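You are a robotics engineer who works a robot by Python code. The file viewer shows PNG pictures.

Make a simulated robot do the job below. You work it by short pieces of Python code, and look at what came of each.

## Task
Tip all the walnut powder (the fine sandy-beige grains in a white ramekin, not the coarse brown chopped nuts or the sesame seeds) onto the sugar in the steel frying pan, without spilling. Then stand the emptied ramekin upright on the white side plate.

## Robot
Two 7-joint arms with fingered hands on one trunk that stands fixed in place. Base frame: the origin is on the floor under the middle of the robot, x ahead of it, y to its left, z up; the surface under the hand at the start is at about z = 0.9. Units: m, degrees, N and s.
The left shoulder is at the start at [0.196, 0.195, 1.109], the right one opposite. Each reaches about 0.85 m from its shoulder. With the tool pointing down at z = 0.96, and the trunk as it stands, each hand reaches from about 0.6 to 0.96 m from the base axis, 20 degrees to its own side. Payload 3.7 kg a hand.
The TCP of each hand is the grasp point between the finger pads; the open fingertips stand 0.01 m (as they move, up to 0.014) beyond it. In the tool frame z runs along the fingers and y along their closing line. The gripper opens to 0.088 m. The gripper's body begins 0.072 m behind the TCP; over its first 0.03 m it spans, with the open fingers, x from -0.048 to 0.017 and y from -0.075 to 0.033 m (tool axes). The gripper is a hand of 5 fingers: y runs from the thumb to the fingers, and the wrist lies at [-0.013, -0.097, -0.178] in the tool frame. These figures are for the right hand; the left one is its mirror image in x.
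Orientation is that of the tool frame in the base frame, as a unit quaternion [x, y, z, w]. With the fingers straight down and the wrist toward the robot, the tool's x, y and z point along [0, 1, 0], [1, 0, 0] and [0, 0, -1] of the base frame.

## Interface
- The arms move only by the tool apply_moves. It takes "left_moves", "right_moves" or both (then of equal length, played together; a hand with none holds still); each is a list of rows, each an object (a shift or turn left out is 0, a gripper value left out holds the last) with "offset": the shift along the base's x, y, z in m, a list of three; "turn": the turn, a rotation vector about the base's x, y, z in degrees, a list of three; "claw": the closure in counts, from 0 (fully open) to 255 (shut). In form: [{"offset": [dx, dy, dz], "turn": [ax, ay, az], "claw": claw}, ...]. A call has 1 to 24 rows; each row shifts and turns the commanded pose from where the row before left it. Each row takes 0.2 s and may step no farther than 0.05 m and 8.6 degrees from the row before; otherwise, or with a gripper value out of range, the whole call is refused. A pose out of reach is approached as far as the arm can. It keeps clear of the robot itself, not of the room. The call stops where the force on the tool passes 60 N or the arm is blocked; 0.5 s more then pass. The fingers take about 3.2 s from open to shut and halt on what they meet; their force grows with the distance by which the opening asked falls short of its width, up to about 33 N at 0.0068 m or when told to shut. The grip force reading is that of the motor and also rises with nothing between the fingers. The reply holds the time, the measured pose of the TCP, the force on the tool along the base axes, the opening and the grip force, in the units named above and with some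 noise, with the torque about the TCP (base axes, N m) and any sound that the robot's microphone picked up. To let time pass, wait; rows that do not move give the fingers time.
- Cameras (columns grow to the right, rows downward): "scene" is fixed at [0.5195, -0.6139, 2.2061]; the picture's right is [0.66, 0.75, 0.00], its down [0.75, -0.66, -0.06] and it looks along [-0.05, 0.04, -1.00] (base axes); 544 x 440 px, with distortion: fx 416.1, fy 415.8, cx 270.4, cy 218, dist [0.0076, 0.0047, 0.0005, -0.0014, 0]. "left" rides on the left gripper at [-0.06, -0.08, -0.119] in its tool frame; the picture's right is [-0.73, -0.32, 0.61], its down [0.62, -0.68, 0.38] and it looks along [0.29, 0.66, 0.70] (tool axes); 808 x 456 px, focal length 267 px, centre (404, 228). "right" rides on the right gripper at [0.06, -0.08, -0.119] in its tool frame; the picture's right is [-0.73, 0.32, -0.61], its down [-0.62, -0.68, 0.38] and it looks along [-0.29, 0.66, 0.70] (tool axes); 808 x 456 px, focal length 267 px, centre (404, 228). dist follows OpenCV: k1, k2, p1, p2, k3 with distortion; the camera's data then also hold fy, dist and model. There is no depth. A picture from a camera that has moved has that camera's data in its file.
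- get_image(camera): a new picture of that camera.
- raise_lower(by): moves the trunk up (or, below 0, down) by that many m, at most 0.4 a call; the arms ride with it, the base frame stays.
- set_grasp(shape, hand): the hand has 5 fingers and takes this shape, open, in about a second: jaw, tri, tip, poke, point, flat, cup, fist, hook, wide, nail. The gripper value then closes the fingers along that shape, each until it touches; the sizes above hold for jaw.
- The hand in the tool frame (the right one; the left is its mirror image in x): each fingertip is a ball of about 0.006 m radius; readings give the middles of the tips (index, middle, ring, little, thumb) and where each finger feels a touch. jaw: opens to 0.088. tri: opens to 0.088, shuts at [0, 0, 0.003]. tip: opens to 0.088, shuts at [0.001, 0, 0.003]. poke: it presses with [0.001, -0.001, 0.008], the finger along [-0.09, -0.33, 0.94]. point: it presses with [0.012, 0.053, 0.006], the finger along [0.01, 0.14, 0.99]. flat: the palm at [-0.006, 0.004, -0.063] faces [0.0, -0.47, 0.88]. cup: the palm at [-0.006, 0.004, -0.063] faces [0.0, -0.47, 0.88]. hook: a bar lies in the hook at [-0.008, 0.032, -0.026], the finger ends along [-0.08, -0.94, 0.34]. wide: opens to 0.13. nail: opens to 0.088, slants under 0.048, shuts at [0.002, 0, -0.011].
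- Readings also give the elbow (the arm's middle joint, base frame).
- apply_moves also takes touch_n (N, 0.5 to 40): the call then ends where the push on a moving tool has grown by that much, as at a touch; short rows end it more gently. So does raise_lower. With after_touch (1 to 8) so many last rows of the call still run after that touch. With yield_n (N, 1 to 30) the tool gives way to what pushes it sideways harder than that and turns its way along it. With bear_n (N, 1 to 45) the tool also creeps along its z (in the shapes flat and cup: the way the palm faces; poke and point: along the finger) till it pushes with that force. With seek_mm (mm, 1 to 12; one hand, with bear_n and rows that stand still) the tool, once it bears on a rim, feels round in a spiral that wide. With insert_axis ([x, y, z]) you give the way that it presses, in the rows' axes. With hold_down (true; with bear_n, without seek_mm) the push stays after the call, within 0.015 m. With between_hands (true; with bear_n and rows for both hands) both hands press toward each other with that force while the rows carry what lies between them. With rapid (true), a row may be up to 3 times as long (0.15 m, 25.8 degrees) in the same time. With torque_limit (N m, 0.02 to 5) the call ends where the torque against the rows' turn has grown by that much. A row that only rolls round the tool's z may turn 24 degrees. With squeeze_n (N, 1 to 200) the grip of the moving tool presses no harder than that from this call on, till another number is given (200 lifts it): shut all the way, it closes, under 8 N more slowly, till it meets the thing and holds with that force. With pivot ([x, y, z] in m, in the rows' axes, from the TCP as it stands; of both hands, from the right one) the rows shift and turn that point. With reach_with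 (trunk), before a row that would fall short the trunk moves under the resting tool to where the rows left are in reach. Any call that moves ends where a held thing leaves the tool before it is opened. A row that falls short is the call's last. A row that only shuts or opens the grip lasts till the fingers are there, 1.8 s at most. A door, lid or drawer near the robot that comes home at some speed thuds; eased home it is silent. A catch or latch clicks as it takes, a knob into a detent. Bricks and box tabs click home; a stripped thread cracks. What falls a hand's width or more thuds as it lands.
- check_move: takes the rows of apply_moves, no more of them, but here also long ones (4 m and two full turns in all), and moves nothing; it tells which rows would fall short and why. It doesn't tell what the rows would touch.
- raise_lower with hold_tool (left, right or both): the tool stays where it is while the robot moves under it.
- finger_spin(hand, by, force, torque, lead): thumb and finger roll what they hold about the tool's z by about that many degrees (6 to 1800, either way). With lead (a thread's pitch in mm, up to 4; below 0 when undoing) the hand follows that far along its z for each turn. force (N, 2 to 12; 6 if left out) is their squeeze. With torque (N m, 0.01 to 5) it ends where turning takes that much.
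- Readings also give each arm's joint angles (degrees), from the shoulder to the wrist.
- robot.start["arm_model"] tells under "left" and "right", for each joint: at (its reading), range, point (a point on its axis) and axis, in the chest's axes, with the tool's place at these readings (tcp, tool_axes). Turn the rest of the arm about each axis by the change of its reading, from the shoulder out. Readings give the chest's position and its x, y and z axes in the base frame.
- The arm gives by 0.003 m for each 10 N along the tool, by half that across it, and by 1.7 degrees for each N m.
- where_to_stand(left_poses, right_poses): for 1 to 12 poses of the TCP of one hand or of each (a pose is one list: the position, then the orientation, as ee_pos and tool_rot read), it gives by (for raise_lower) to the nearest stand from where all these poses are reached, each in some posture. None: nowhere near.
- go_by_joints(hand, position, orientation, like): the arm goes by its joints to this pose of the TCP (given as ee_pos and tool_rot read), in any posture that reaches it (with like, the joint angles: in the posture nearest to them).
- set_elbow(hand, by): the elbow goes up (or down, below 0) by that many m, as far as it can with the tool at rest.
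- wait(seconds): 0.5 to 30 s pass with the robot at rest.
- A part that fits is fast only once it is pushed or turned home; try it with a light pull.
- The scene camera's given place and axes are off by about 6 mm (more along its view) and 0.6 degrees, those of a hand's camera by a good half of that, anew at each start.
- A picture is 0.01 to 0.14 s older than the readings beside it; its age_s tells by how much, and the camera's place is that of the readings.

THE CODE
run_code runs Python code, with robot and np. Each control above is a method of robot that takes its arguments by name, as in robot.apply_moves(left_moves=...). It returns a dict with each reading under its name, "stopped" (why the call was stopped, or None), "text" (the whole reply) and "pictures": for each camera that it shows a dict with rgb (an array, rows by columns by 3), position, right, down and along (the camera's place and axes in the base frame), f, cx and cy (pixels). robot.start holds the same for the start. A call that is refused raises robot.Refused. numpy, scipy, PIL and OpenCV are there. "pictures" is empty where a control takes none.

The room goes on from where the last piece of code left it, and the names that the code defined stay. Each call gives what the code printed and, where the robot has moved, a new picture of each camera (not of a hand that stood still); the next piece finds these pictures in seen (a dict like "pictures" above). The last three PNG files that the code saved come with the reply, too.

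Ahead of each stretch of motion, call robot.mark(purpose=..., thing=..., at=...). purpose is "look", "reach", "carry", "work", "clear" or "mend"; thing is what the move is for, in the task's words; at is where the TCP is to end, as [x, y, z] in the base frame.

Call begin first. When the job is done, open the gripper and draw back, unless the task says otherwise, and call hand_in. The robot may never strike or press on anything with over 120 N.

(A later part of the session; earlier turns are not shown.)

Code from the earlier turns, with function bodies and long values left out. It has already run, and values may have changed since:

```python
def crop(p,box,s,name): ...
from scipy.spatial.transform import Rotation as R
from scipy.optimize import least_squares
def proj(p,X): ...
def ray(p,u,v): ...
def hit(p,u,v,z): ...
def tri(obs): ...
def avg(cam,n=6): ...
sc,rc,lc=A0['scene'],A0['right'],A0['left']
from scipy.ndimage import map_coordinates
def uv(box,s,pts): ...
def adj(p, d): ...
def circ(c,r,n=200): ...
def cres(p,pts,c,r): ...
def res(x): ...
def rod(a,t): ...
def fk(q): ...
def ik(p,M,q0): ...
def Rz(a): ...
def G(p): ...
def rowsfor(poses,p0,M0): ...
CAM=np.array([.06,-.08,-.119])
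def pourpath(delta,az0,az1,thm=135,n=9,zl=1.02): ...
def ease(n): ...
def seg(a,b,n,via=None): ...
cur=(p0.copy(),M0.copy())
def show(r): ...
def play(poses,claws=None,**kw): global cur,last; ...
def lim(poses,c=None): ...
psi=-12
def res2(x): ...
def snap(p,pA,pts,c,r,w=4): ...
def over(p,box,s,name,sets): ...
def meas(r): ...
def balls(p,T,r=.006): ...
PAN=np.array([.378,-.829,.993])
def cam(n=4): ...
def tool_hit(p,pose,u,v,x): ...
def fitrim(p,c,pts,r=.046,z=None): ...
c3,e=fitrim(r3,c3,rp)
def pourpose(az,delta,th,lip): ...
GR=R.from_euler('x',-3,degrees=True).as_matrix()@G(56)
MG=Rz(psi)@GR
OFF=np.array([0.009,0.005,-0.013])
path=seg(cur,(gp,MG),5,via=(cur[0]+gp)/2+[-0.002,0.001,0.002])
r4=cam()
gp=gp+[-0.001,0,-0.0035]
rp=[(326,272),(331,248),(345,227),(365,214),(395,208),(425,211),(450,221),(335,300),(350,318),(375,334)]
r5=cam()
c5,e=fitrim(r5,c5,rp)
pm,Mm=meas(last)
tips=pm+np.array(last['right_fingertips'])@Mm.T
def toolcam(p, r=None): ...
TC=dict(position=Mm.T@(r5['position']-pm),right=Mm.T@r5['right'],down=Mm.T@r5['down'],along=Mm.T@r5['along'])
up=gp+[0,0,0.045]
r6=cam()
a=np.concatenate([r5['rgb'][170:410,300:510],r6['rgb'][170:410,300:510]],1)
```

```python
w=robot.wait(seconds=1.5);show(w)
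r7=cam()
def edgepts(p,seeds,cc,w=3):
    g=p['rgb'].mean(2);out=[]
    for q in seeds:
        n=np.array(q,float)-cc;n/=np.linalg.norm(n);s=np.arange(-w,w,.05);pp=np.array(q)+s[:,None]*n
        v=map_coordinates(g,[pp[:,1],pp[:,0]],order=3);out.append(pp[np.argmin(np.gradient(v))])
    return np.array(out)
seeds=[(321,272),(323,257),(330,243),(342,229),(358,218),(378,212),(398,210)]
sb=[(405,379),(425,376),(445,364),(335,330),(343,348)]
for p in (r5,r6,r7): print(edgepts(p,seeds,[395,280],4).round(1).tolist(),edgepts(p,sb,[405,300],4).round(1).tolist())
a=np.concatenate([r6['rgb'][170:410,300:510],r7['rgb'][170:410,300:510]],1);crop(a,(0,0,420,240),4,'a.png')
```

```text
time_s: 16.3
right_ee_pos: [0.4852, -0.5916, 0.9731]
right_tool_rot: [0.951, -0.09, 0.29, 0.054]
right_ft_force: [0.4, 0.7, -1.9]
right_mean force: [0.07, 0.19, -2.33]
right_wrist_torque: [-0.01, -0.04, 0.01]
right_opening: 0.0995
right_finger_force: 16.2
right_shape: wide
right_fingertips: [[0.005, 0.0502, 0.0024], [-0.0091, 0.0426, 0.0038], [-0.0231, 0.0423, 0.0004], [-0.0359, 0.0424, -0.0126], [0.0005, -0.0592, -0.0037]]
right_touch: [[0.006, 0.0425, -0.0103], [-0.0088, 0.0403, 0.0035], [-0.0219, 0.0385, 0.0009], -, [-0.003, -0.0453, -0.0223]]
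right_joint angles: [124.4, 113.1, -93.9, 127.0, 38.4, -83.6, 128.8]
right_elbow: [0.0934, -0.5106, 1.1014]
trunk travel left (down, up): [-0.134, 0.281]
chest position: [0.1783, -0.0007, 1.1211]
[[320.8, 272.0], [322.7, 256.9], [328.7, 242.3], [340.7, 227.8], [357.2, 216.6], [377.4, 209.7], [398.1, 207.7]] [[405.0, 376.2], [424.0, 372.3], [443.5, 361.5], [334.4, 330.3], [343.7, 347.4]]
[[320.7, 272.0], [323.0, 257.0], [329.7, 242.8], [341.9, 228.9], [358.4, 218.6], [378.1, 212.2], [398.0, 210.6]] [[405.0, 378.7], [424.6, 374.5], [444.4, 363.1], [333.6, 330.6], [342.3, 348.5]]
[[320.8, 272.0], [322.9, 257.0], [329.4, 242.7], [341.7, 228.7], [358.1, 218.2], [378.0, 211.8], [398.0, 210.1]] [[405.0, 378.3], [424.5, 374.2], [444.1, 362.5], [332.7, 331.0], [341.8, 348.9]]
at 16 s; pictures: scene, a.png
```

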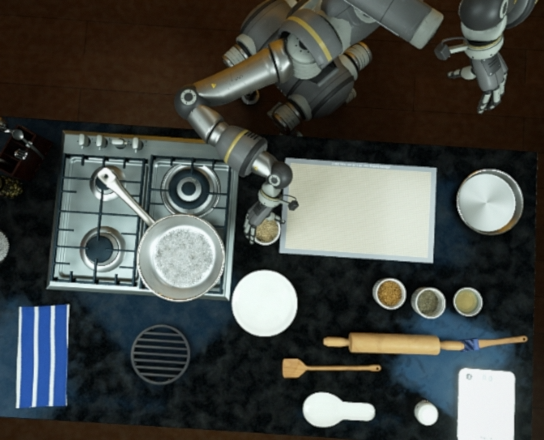

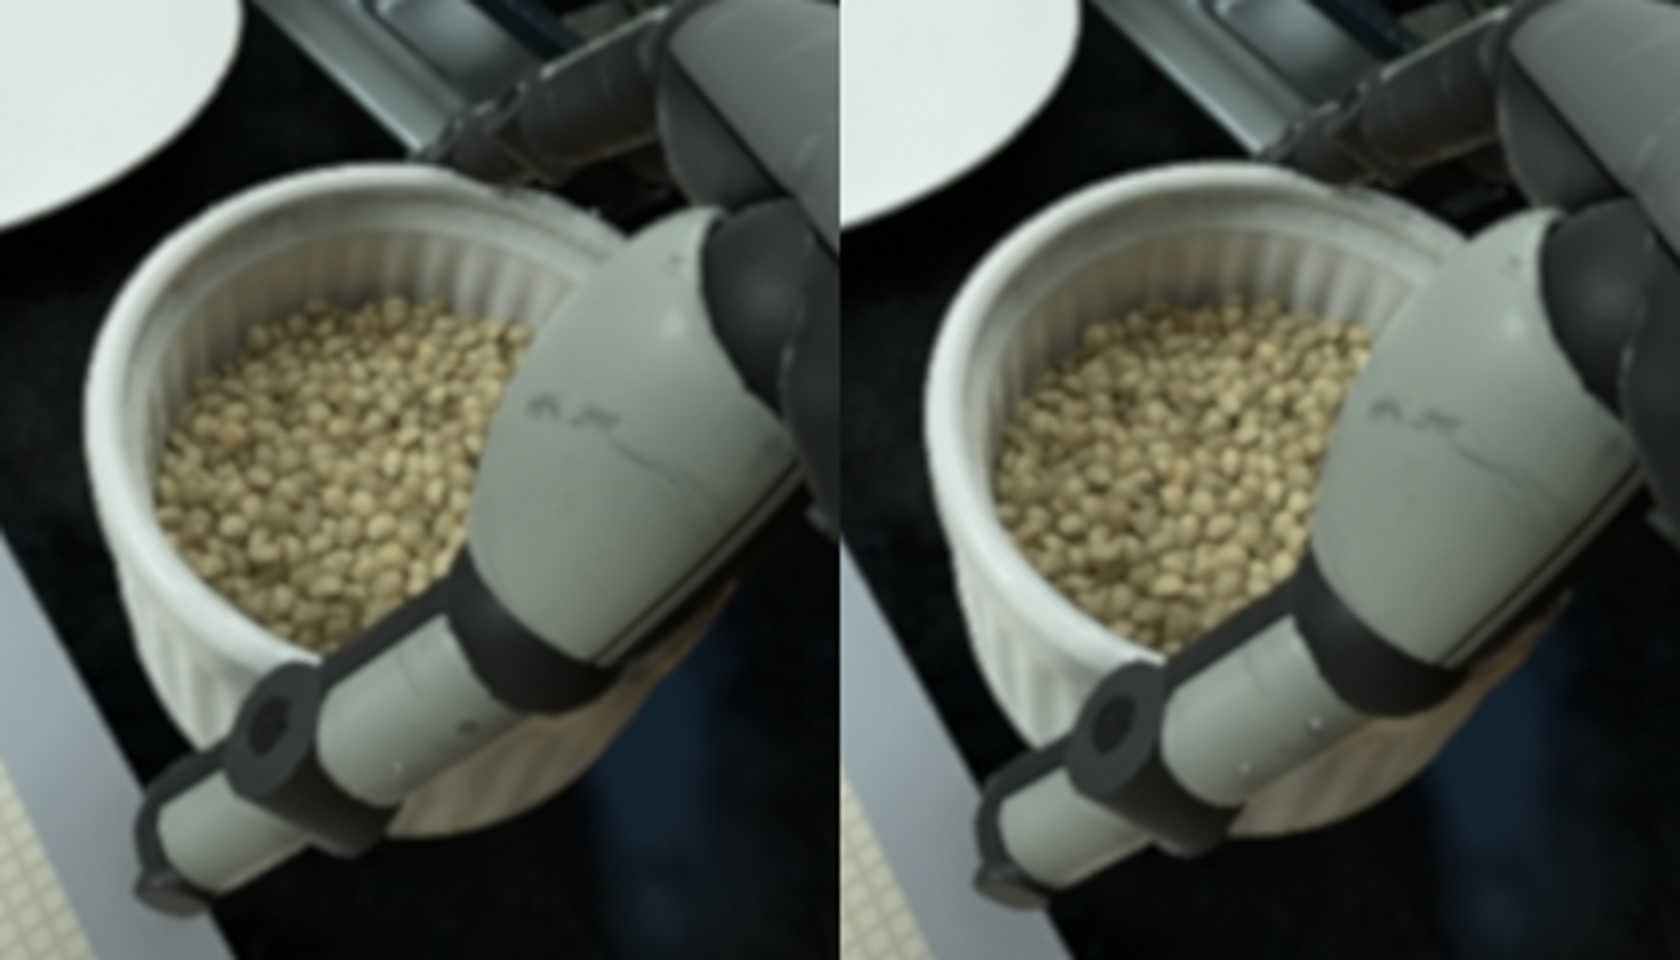

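```python
OFF=np.array([0.005,0.002,-0.013]);DEL=-10
def PP(th):
    az=np.interp(th,[0,135,160],[-18,45,55]);d=np.array([np.cos(np.radians(az)),np.sin(np.radians(az)),0])
    lip=PAN-np.interp(th,[0,60,135],[0.012,0.015,0.0])*d
    lip[2]=np.interp(th,[0,30,60,95,115,135,150],[1.066,1.033,1.008,1.008,1.018,1.036,1.055])
    return pourpose(az,DEL,th,lip)
def drim(X): return np.hypot(np.linalg.norm((X-PAN)[:2])-.127,X[2]-PAN[2])
q=np.array(w['right_joint angles'])
for th in range(0,151,15):
    a=PP(th);q,e=ik(*a,q);W=fk(q)[2];cm=a[0]+a[1]@CAM
    print(th,a[0].round(3),'cam',cm.round(3),drim(cm).round(3),'wr',W[5].round(3),'elb',W[3].round(2),q.round(),round(e,2))
carry=seg(cur,PP(0),15,via=[0.475,-0.61,1.075])
tilt=[PP(t) for t in (3,8,14,20,25,28)]
print(lim(carry+tilt))
print('min bottom clearance',min(min(drim(x) for x in circ(p-[0,0,.034],.046,40)) for p,M in carry))
t=robot.check_move(right_moves=rowsfor(carry[2::3]+[PP(t) for t in range(15,151,15)],*cur))['text'];print(t)
```

```text
0 [ 0.328 -0.81   1.053] cam [ 0.324 -0.721  1.181] 0.188 wr [ 0.234 -0.691  1.188] elb [ 0.02 -0.48  1.1 ] [124. 126. -77.  87.  66. -60.  72.] 0.0
15 [ 0.323 -0.816  1.048] cam [ 0.342 -0.735  1.179] 0.188 wr [ 0.254 -0.717  1.211] elb [ 0.05 -0.5   1.14] [113. 121. -71.  78.  73. -67.  56.] 0.0
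30 [ 0.322 -0.822  1.042] cam [ 0.365 -0.742  1.169] 0.18 wr [ 0.287 -0.736  1.223] elb [ 0.09 -0.51  1.16] [102. 115. -64.  69.  74. -73.  43.] 0.0
45 [ 0.325 -0.829  1.041] cam [ 0.389 -0.743  1.153] 0.165 wr [ 0.327 -0.745  1.225] elb [ 0.13 -0.52  1.17] [ 88. 110. -55.  63.  72. -77.  31.] 0.0
60 [ 0.331 -0.834  1.037] cam [ 0.41  -0.737  1.129] 0.139 wr [ 0.37  -0.743  1.214] elb [ 0.16 -0.52  1.18] [ 72. 107. -45.  60.  67. -79.  23.] 0.0
75 [ 0.343 -0.837  1.045] cam [ 0.43  -0.724  1.108] 0.116 wr [ 0.413 -0.728  1.202] elb [ 0.19 -0.52  1.19] [ 53. 107. -34.  61.  63. -80.  17.] 0.0
90 [ 0.357 -0.835  1.049] cam [ 0.44  -0.708  1.081] 0.089 wr [ 0.446 -0.704  1.176] elb [ 0.21 -0.51  1.21] [ 39. 110. -30.  65.  58. -78.  16.] 0.0
105 [ 0.37  -0.831  1.056] cam [ 0.44  -0.692  1.054] 0.065 wr [ 0.467 -0.675  1.143] elb [ 0.22 -0.51  1.22] [ 31. 113. -30.  72.  51. -78.  18.] 0.0
120 [ 0.381 -0.823  1.065] cam [ 0.43  -0.68   1.028] 0.047 wr [ 0.472 -0.646  1.107] elb [ 0.23 -0.5   1.23] [ 26. 115. -33.  80.  40. -79.  21.] 0.0
135 [ 0.39  -0.813  1.074] cam [ 0.412 -0.675  1.006] 0.034 wr [ 0.462 -0.623  1.068] elb [ 0.24 -0.5   1.24] [ 23. 117. -37.  87.  27. -83.  24.] 0.0
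150 [ 0.394 -0.804  1.087] cam [ 0.388 -0.681  0.992] 0.021 wr [ 0.441 -0.614  1.033] elb [ 0.24 -0.5   1.24] [ 22. 117. -42.  91.  13. -88.  25.] 0.0
(np.float64(0.02991195781904897), np.float64(6.620636963572678))
min bottom clearance 0.019977849281718314
every row is in reach
right fingertips at the last pose, as now bent (base frame): [[0.425, -0.842, 1.078], [0.425, -0.835, 1.093], [0.431, -0.83, 1.104], [0.445, -0.818, 1.109], [0.356, -0.759, 1.094]]
at 16 s; pictures: scene
```

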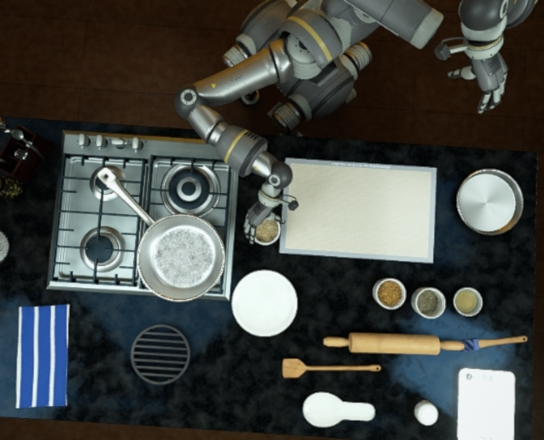

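```python
def PP(th):
    az=np.interp(th,[0,135,160],[-18,45,55]);d=np.array([np.cos(np.radians(az)),np.sin(np.radians(az)),0])
    lip=PAN-np.interp(th,[0,60,135],[0.012,0.015,0.0])*d+[0,np.interp(th,[90,135],[0,0.015]),0]
    lip[2]=np.interp(th,[0,30,60,95,115,135,150],[1.069,1.035,1.008,1.008,1.021,1.046,1.072])
    return pourpose(az,DEL,th,lip)
carry=seg(cur,PP(0),16,via=[0.478,-0.60,1.085])
tilt=[PP(t) for t in (4,10,16,22,27,30)]
print(lim(carry+tilt))
robot.mark(purpose='carry',thing='white ramekin of walnut powder, over the steel frying pan',at=[float(v) for v in tilt[-1][0]])
play(carry+tilt)
r8=cam(2)
a=np.concatenate([r7['rgb'][170:410,300:510],r8['rgb'][170:410,300:510]],1);crop(a,(0,0,420,240),4,'a.png')
crop(avg('scene',2),(110,150,310,345),5,'b.png')
```

```text
(np.float64(0.02875817184775906), np.float64(6.620636963572682))
time_s: 21.1
right_ee_pos: [0.3237, -0.8209, 1.0475]
right_tool_rot: [0.998, 0.053, 0.037, -0.023]
right_ft_force: [-0.7, 0.4, -2.9]
right_wrist_torque: [0.02, -0.02, 0.02]
right_opening: 0.0995
right_finger_force: 15.7
right_shape: wide
right_fingertips: [[0.0058, 0.0488, 0.0013], [-0.0096, 0.0423, 0.0039], [-0.0229, 0.042, 0.0007], [-0.0359, 0.0424, -0.0126], [0.0007, -0.0594, -0.0048]]
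right_touch: [[0.0049, 0.0393, -0.0107], [-0.0091, 0.0396, 0.0037], [-0.0219, 0.037, 0.0012], -, [-0.0017, -0.0475, -0.0202]]
right_joint angles: [114.6, 112.6, -65.9, 69.6, 65.8, -79.5, 40.6]
right_elbow: [0.0961, -0.5103, 1.1269]
right joints allow a turn about the tool's z of: [70.0, -70.0]
trunk travel left (down, up): [-0.134, 0.281]
chest position: [0.1795, -0.0006, 1.1176]
at 21 s; pictures: scene, right, a.png, b.png
```

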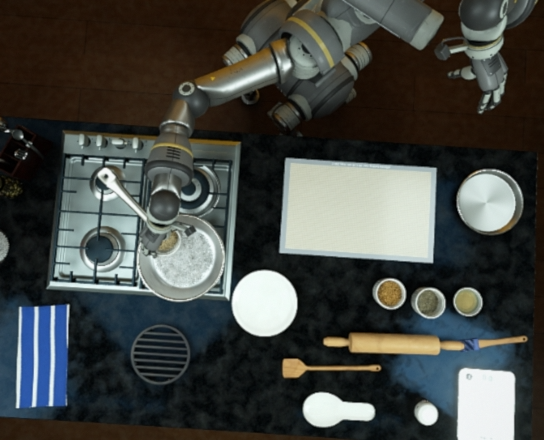

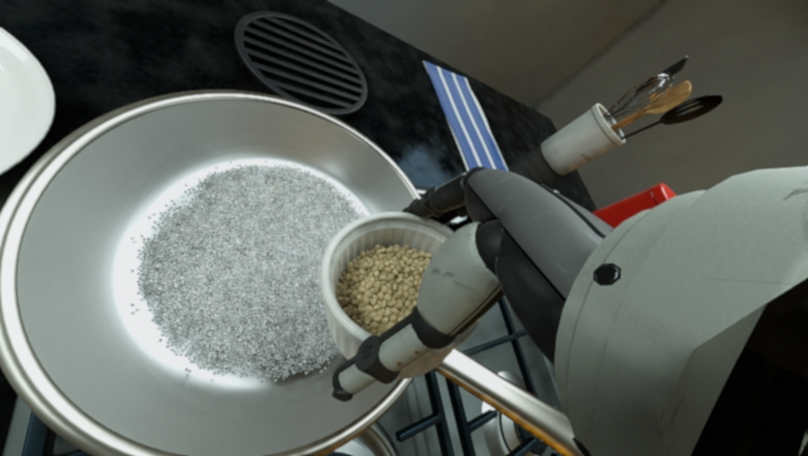

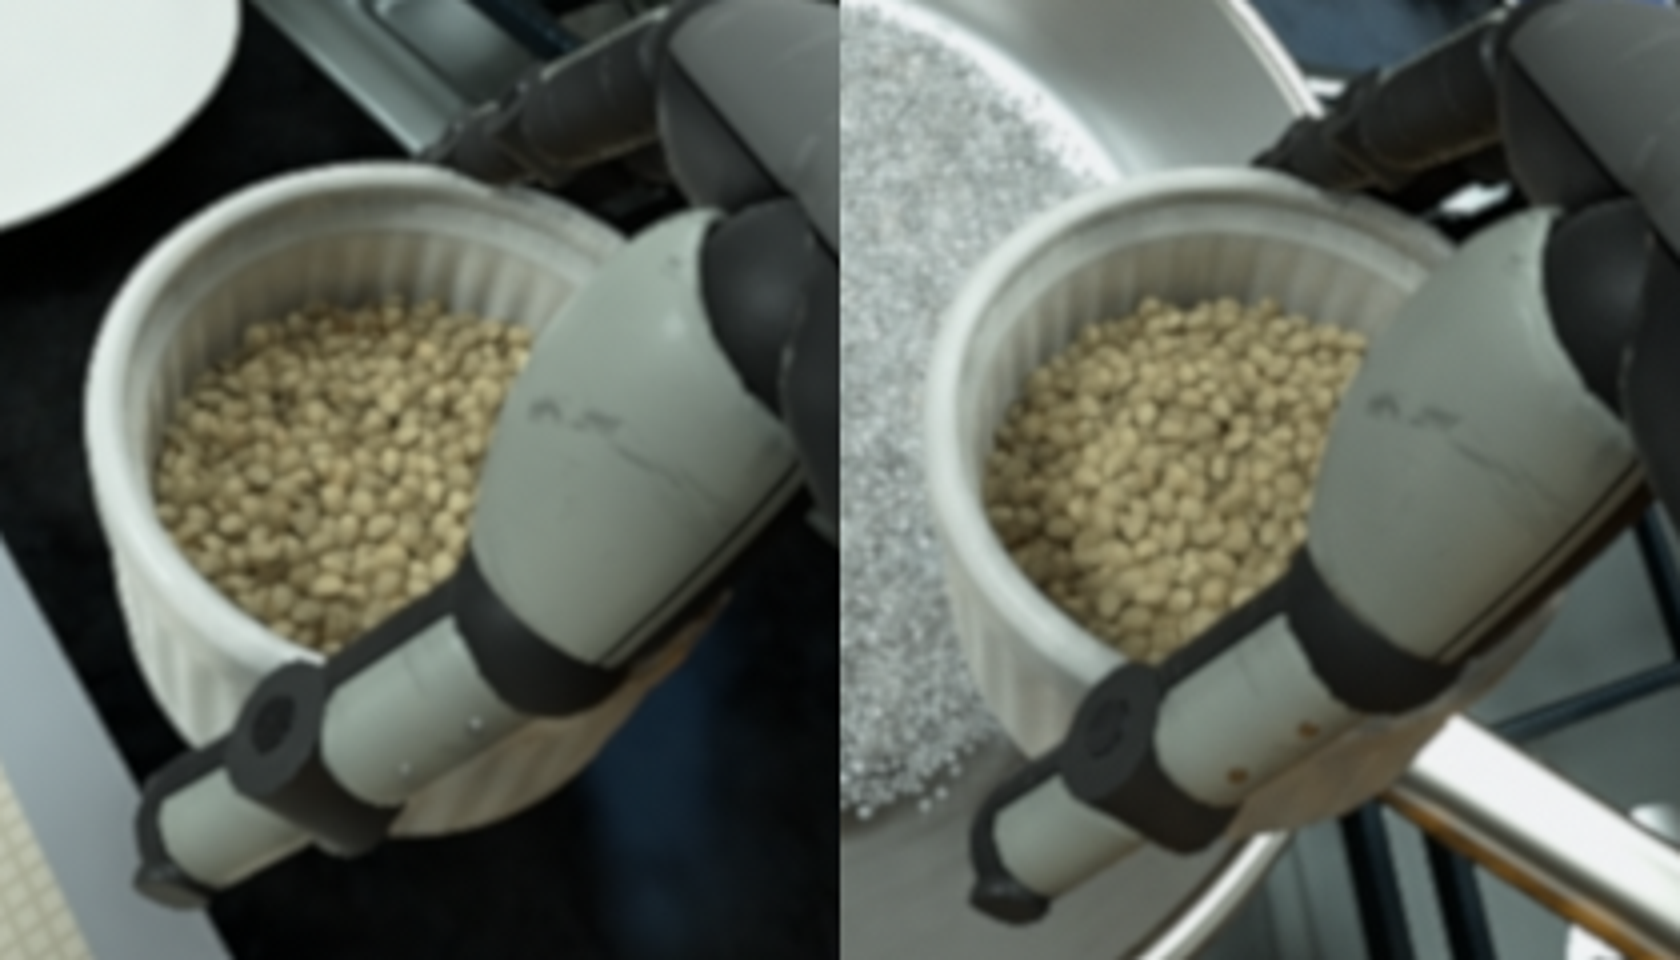

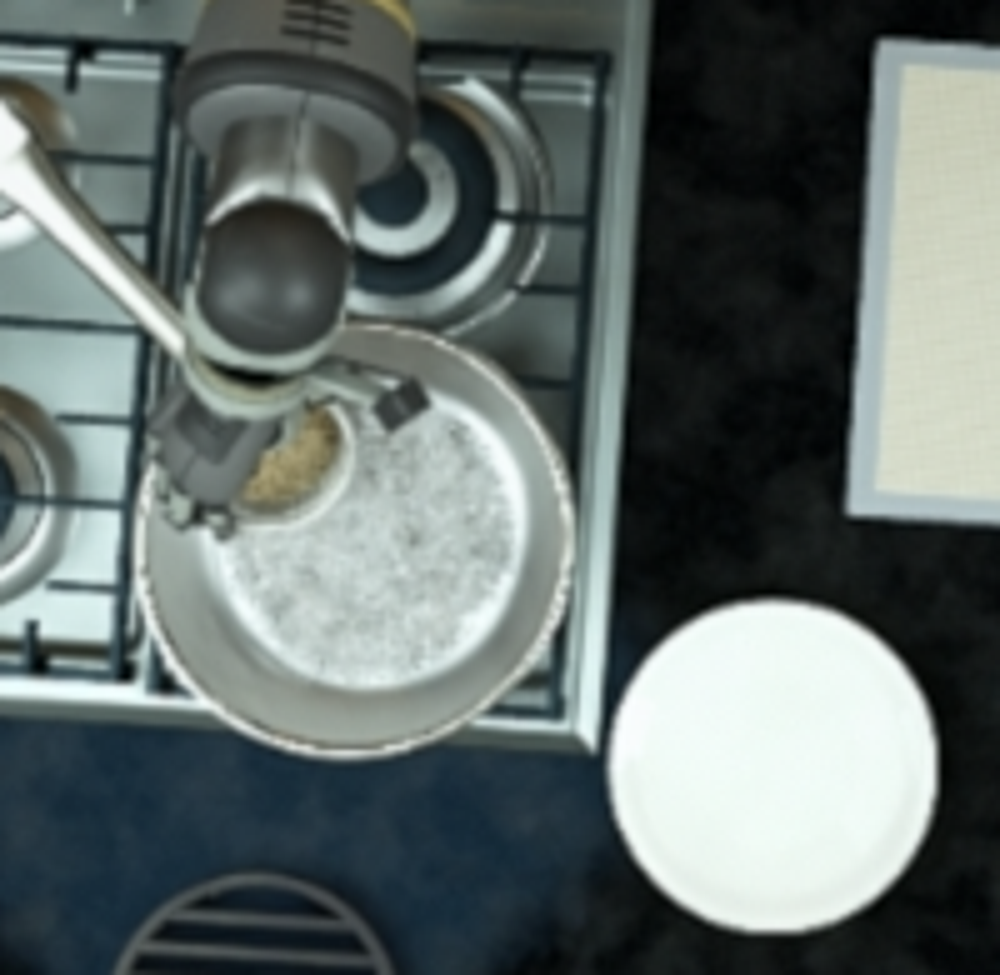

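```python
ths=[33,38,44,50,55,59,63,66,69,72,75,78,81,84,87,90,93,96,99,102,104]
path=[PP(t) for t in ths];print(lim(path))
robot.mark(purpose='work',thing='tip the walnut powder onto the sugar in the steel frying pan',at=[float(v) for v in path[-1][0]])
play(path)
r9=cam(1)
a=np.concatenate([r8['rgb'][170:410,300:510],r9['rgb'][170:410,300:510]],1);crop(a,(0,0,420,240),4,'a.png')
crop(avg('scene',1),(110,150,310,345),5,'b.png')
```

```text
(np.float64(0.00402434727585704), np.float64(6.620636963572684))
time_s: 22.1
right_ee_pos: [0.3235, -0.8271, 1.0438]
right_tool_rot: [0.993, 0.095, -0.059, -0.033]
right_ft_force: [0.2, 0.0, 0.7]
right_wrist_torque: [-0.04, -0.01, -0.02]
right_opening: 0.0863
right_finger_force: 0.1
right_shape: wide
right_fingertips: [[0.0053, 0.0424, 0.0038], [-0.0091, 0.0302, 0.0033], [-0.0228, 0.0362, 0.0004], [-0.0363, 0.0457, -0.015], [0.0004, -0.0576, -0.0033]]
right_joint angles: [109.0, 107.8, -61.4, 64.1, 62.1, -83.5, 30.7]
right_elbow: [0.1245, -0.5232, 1.1367]
right joints allow a turn about the tool's z of: [70.0, -50.0]
trunk travel left (down, up): [-0.134, 0.282]
chest position: [0.1798, -0.0005, 1.1174]
stopped in row 3 (right hand): the held thing left the tool; the commanded pose is now the measured one
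at 23 s; pictures: scene, right, a.png, b.png
```

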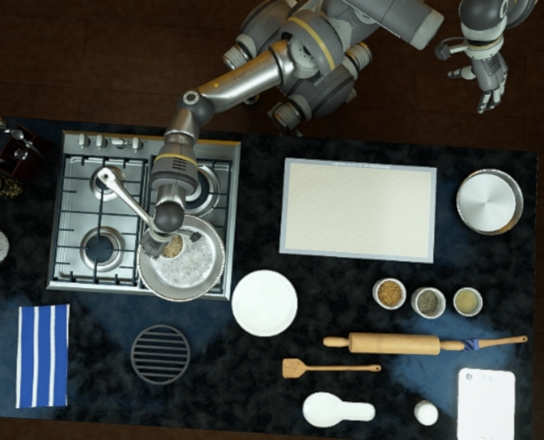

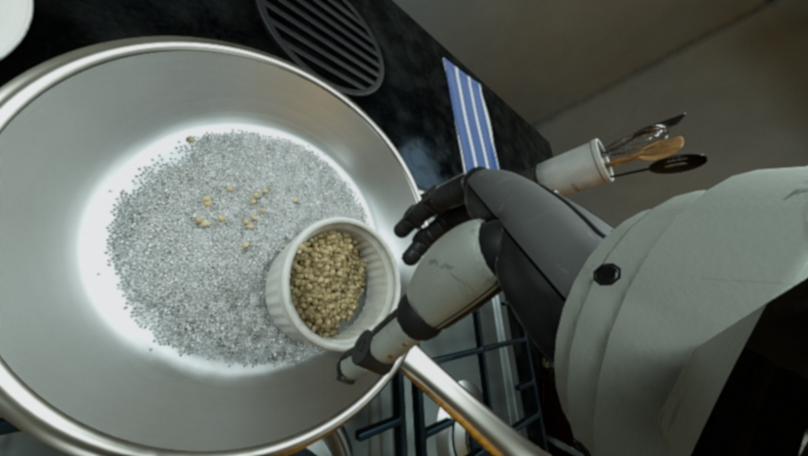

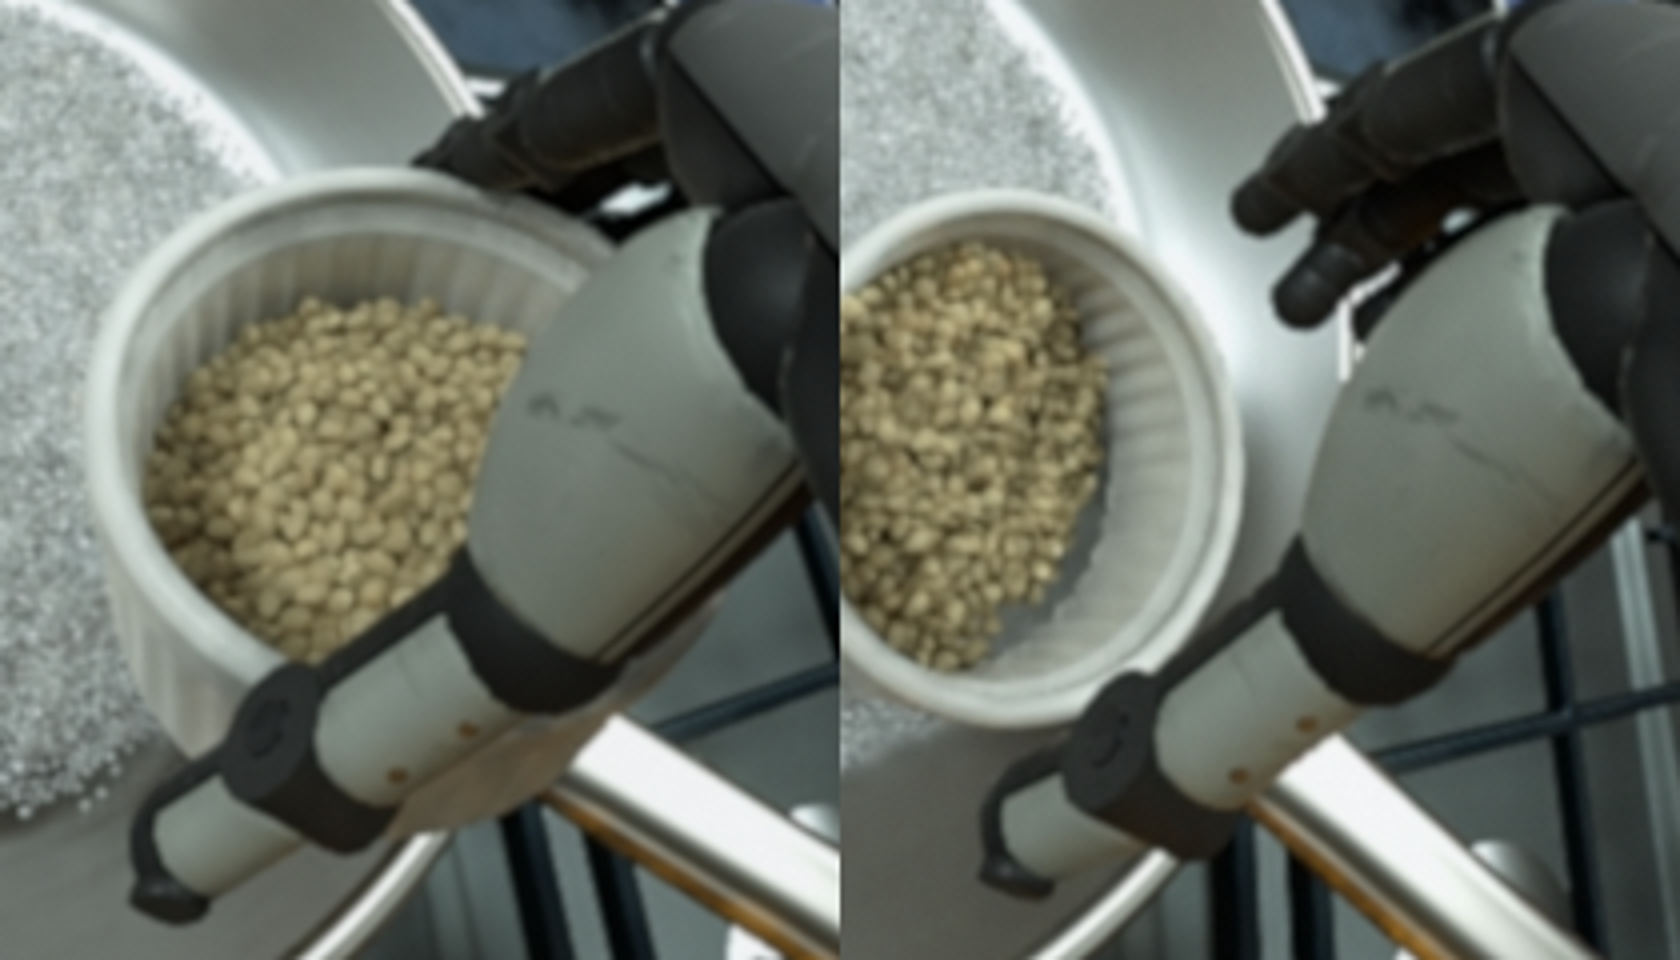

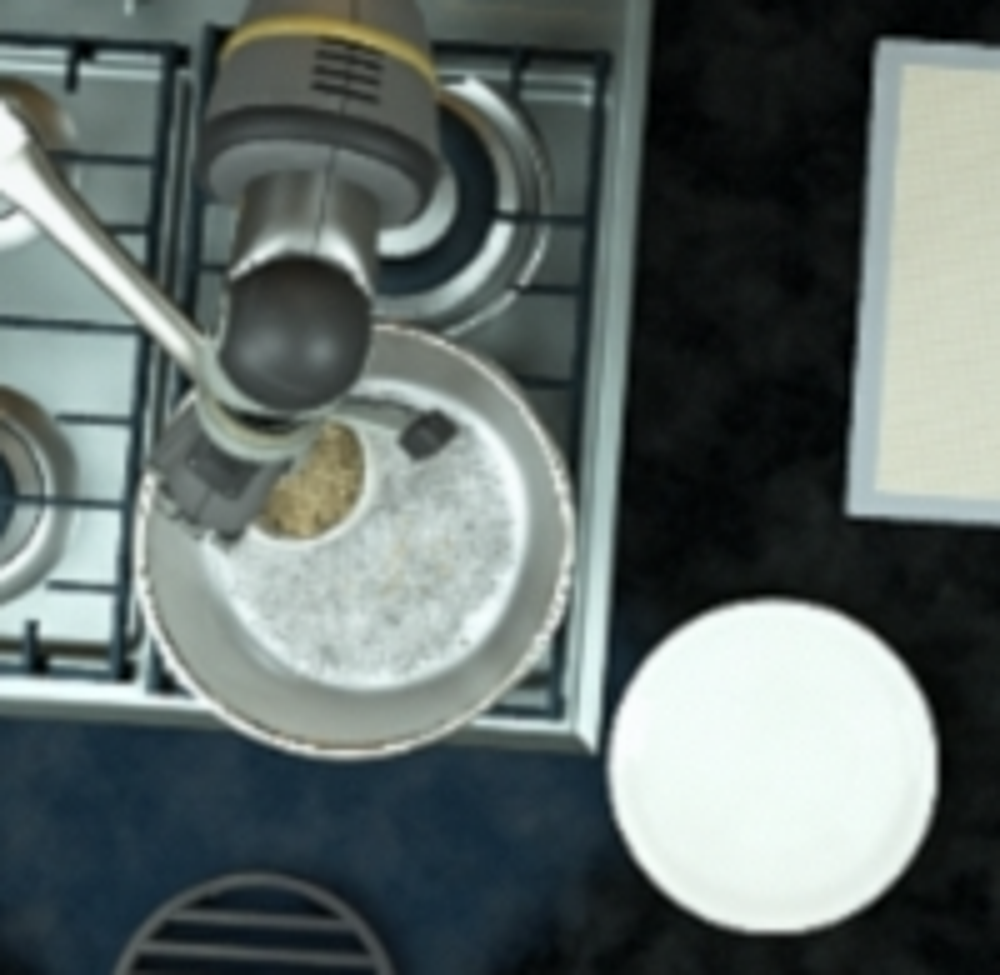

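```python
r9=cam(8);s9=avg('scene',8)
crop(r9,(250,200,420,370),7,'a.png')
d=np.abs(s9['rgb']-sc['rgb']).max(2)
crop(np.concatenate([s9['rgb'][120:400,30:320],np.clip(np.repeat(d[120:400,30:320,None],3,2)*5,0,255)],1),(0,0,580,280),3,'b.png')
over(r9,(0,0,808,456),2,'c.png',[('red',proj(r9,circ(PAN,.125,90))),('lime',proj(r9,circ([*PAN[:2],.949],.085,60)))])
```

```text
at 28 s; pictures: a.png, b.png, c.png
```

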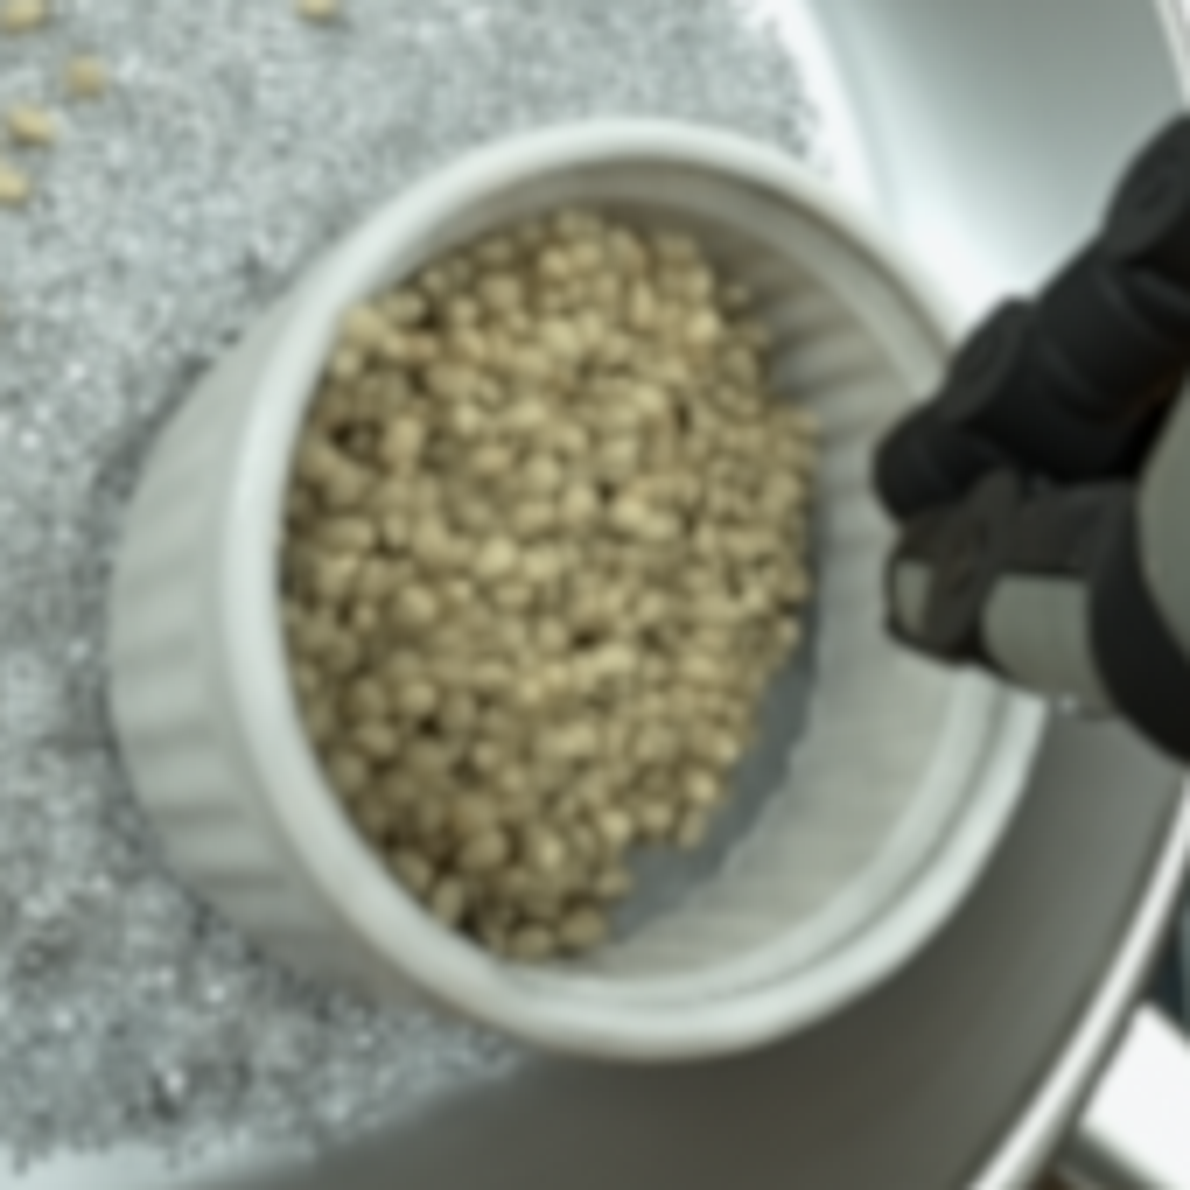

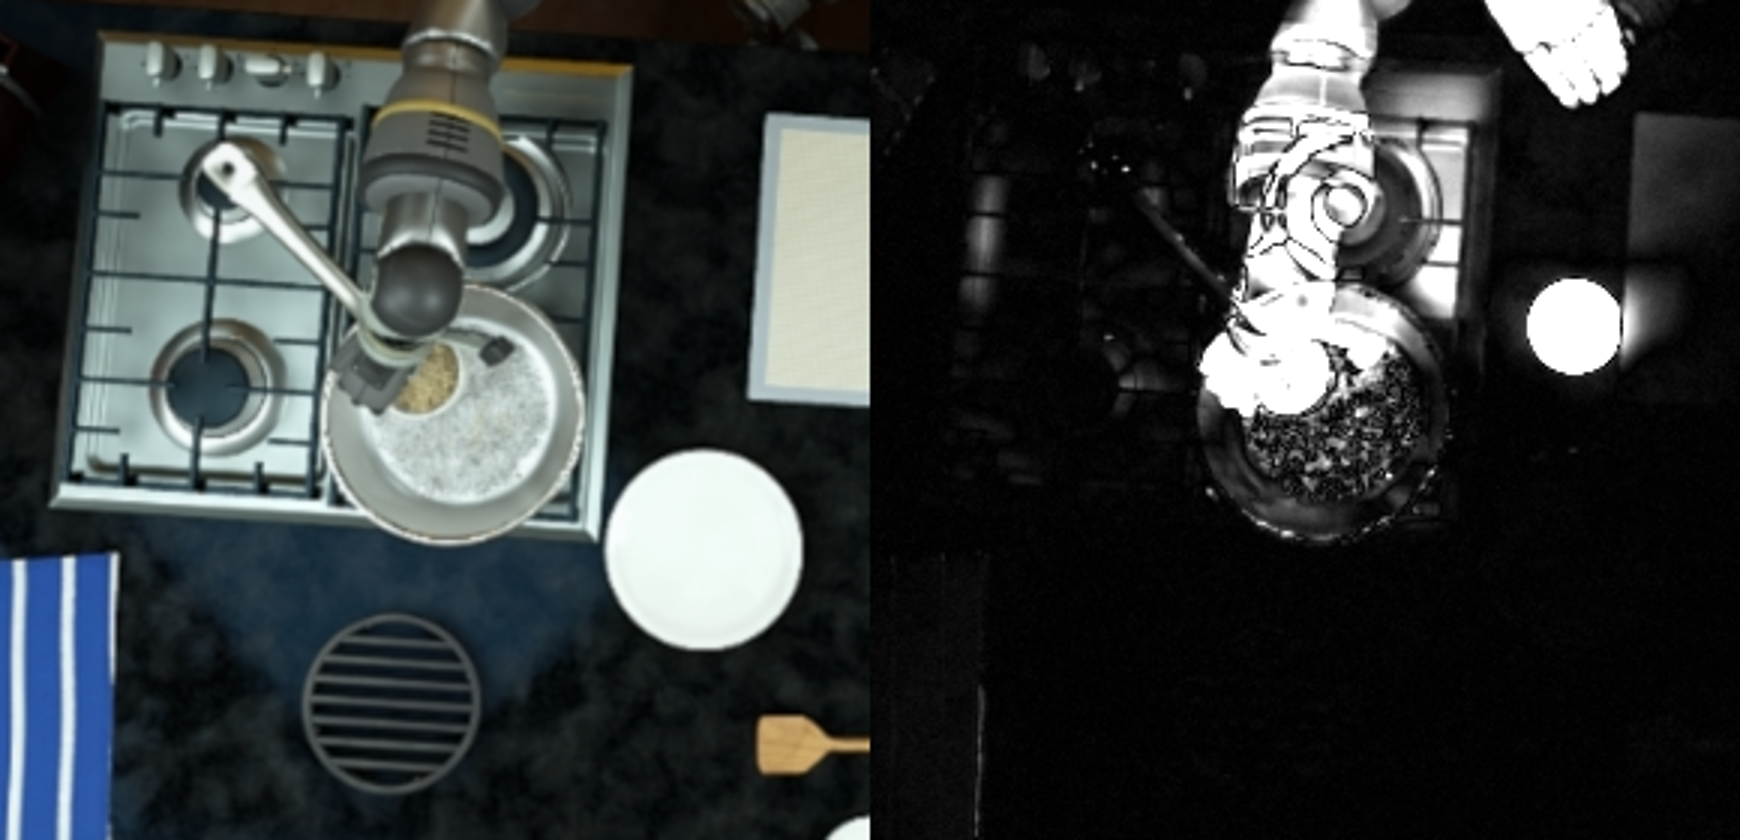

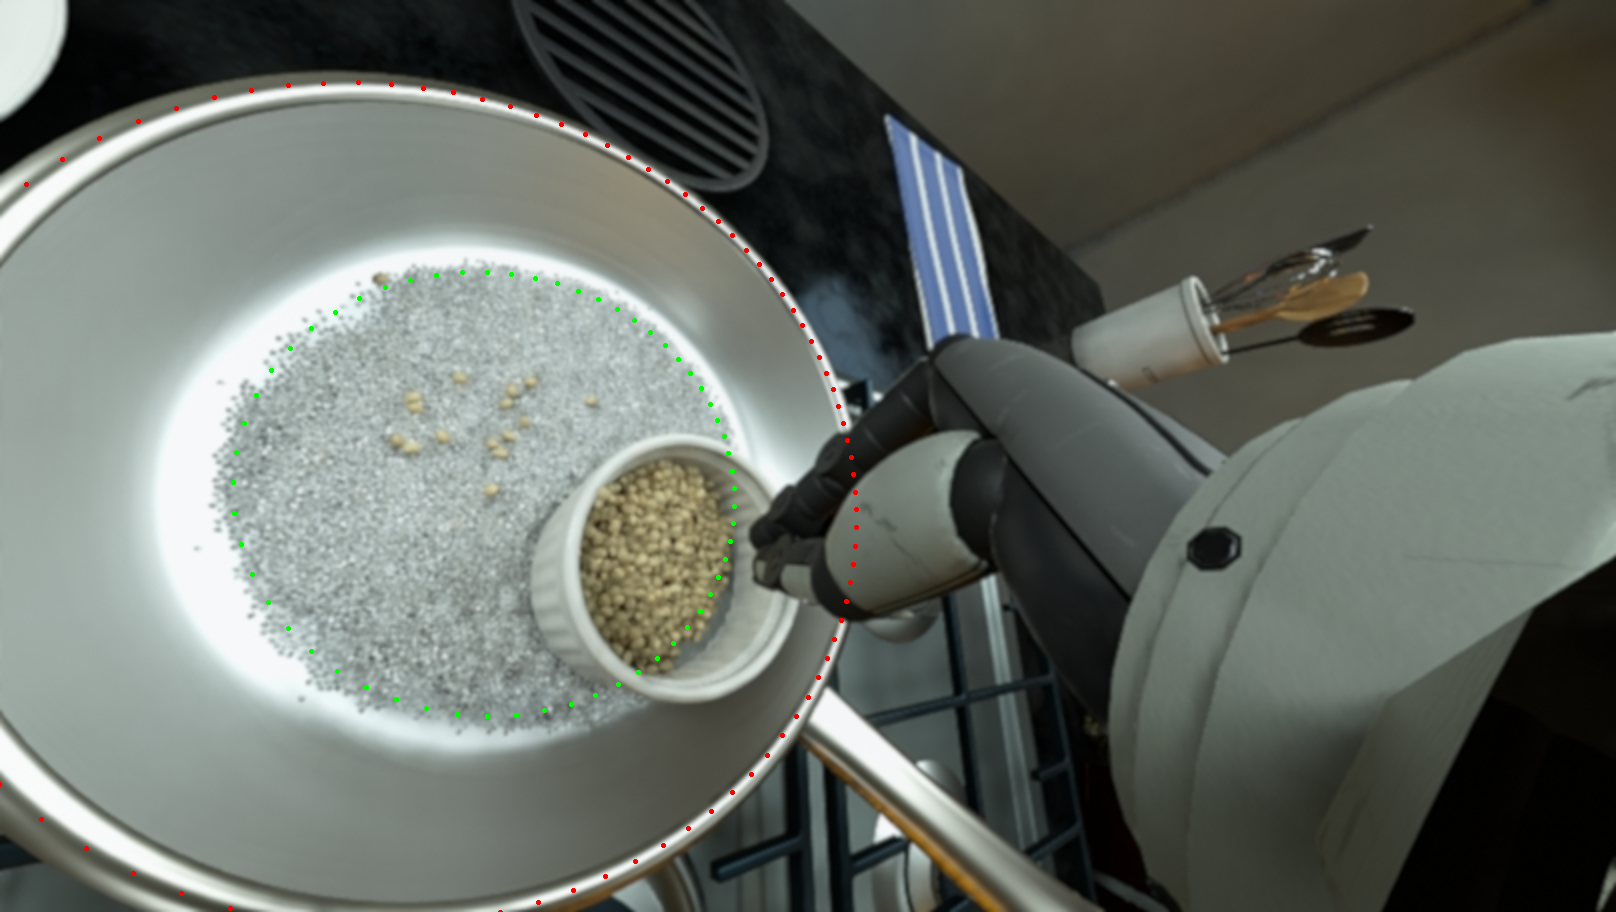

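```python
st=robot.get_image(camera='right');show(st)
rp=uv((250,200),7,[(222,570),(250,400),(330,265),(460,160),(630,117),(780,150),(900,265),(950,345),(1045,720),(990,860),(860,1000),(660,1063),(480,1010),(330,880),(245,720)])
o=least_squares(lambda y:cres(r9,rp,y,.046),[.335,-.82,.99],x_scale=.01);print(o.x,o.fun.round(1))
def circ3(c,n,r,k=360):
    n=n/np.linalg.norm(n);a=np.cross([0,1,0],n);a/=np.linalg.norm(a);b=np.cross(n,a);t=np.linspace(0,2*np.pi,k,endpoint=False)
    return c+r*(np.cos(t)[:,None]*a+np.sin(t)[:,None]*b)
def cres3(p,pts,c,n,r):
    Q=proj(p,circ3(c,n,r));out=[]
    for q in pts:
        i=np.argmin(((Q-q)**2).sum(1)); t=Q[(i+1)%360]-Q[i-1]; t/=np.linalg.norm(t)
        d=np.array(q)-Q[i]; out.append(d[0]*t[1]-d[1]*t[0])
    return np.array(out)
bp=uv((250,200),7,[(108,640),(135,760),(220,870),(135,500)])
o3=least_squares(lambda y:np.r_[cres3(r9,rp,y[:3],np.r_[y[3:5],1],.046),cres3(r9,bp,y[:3]-.042*np.r_[y[3:5],1],np.r_[y[3:5],1],y[5]),(y[5]-.043)*500],[*o.x,0,0,.043],x_scale=.01);print(o3.x,o3.fun.round(1))
C=o3.x[:3];Nn=np.r_[o3.x[3:5],1]
for u,v in uv((250,200),7,[(360,315),(460,255),(575,215),(685,240),(745,300),(775,390),(815,420),(805,580),(750,740),(815,700),(740,850)]):
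    d=ray(r9,u,v);oo=r9['position']-C;a=d[:2]@d[:2];b=2*oo[:2]@d[:2];c=oo[:2]@oo[:2]-.039**2
    if b*b>4*a*c:
        x=oo+d*(-b+np.sqrt(b*b-4*a*c))/2/a;print('az',np.degrees(np.arctan2(x[1],x[0])).round(),'depth',x[2].round(4))
pm,Mm=meas(st) if 'right_ee_pos' in st else meas(last)
over(r9,(250,170,500,370),6,'a.png',[('cyan',proj(r9,circ3(C,Nn,.046,36))),('red',proj(r9,circ3(C,Nn,.046,4)))])
crop(np.clip(255*(r9['rgb']/255)**0.55,0,255),(365,170,505,320),8,'b.png')
```

```text
taken
[ 0.3246 -0.8299  0.9961] [-0.3 -1.1 -0.9 -0.8 -1.  -0.7  2.8  4.  -1.8 -1.9 -1.6 -0.5  1.7  1.8  0.5]
[ 0.3258 -0.8292  0.9987  0.0163 -0.0767  0.0408] [-0.6 -0.3  0.8  0.9 -0.3 -1.3  1.4  2.5 -1.8 -1.1 -0.4 -0.3  0.7  0.3 -0.6 -1.5 -0.2  3.2 -1.4 -1.1]
az -30.0 depth -0.0679
az -27.0 depth -0.0331
az -36.0 depth -0.0165
az -57.0 depth -0.0181
az -76.0 depth -0.0238
az -95.0 depth -0.0331
az -103.0 depth -0.0288
az -132.0 depth -0.0405
az -161.0 depth -0.0477
az -154.0 depth -0.0354
az 175.0 depth -0.0342
at 29 s; pictures: a.png, b.png
```

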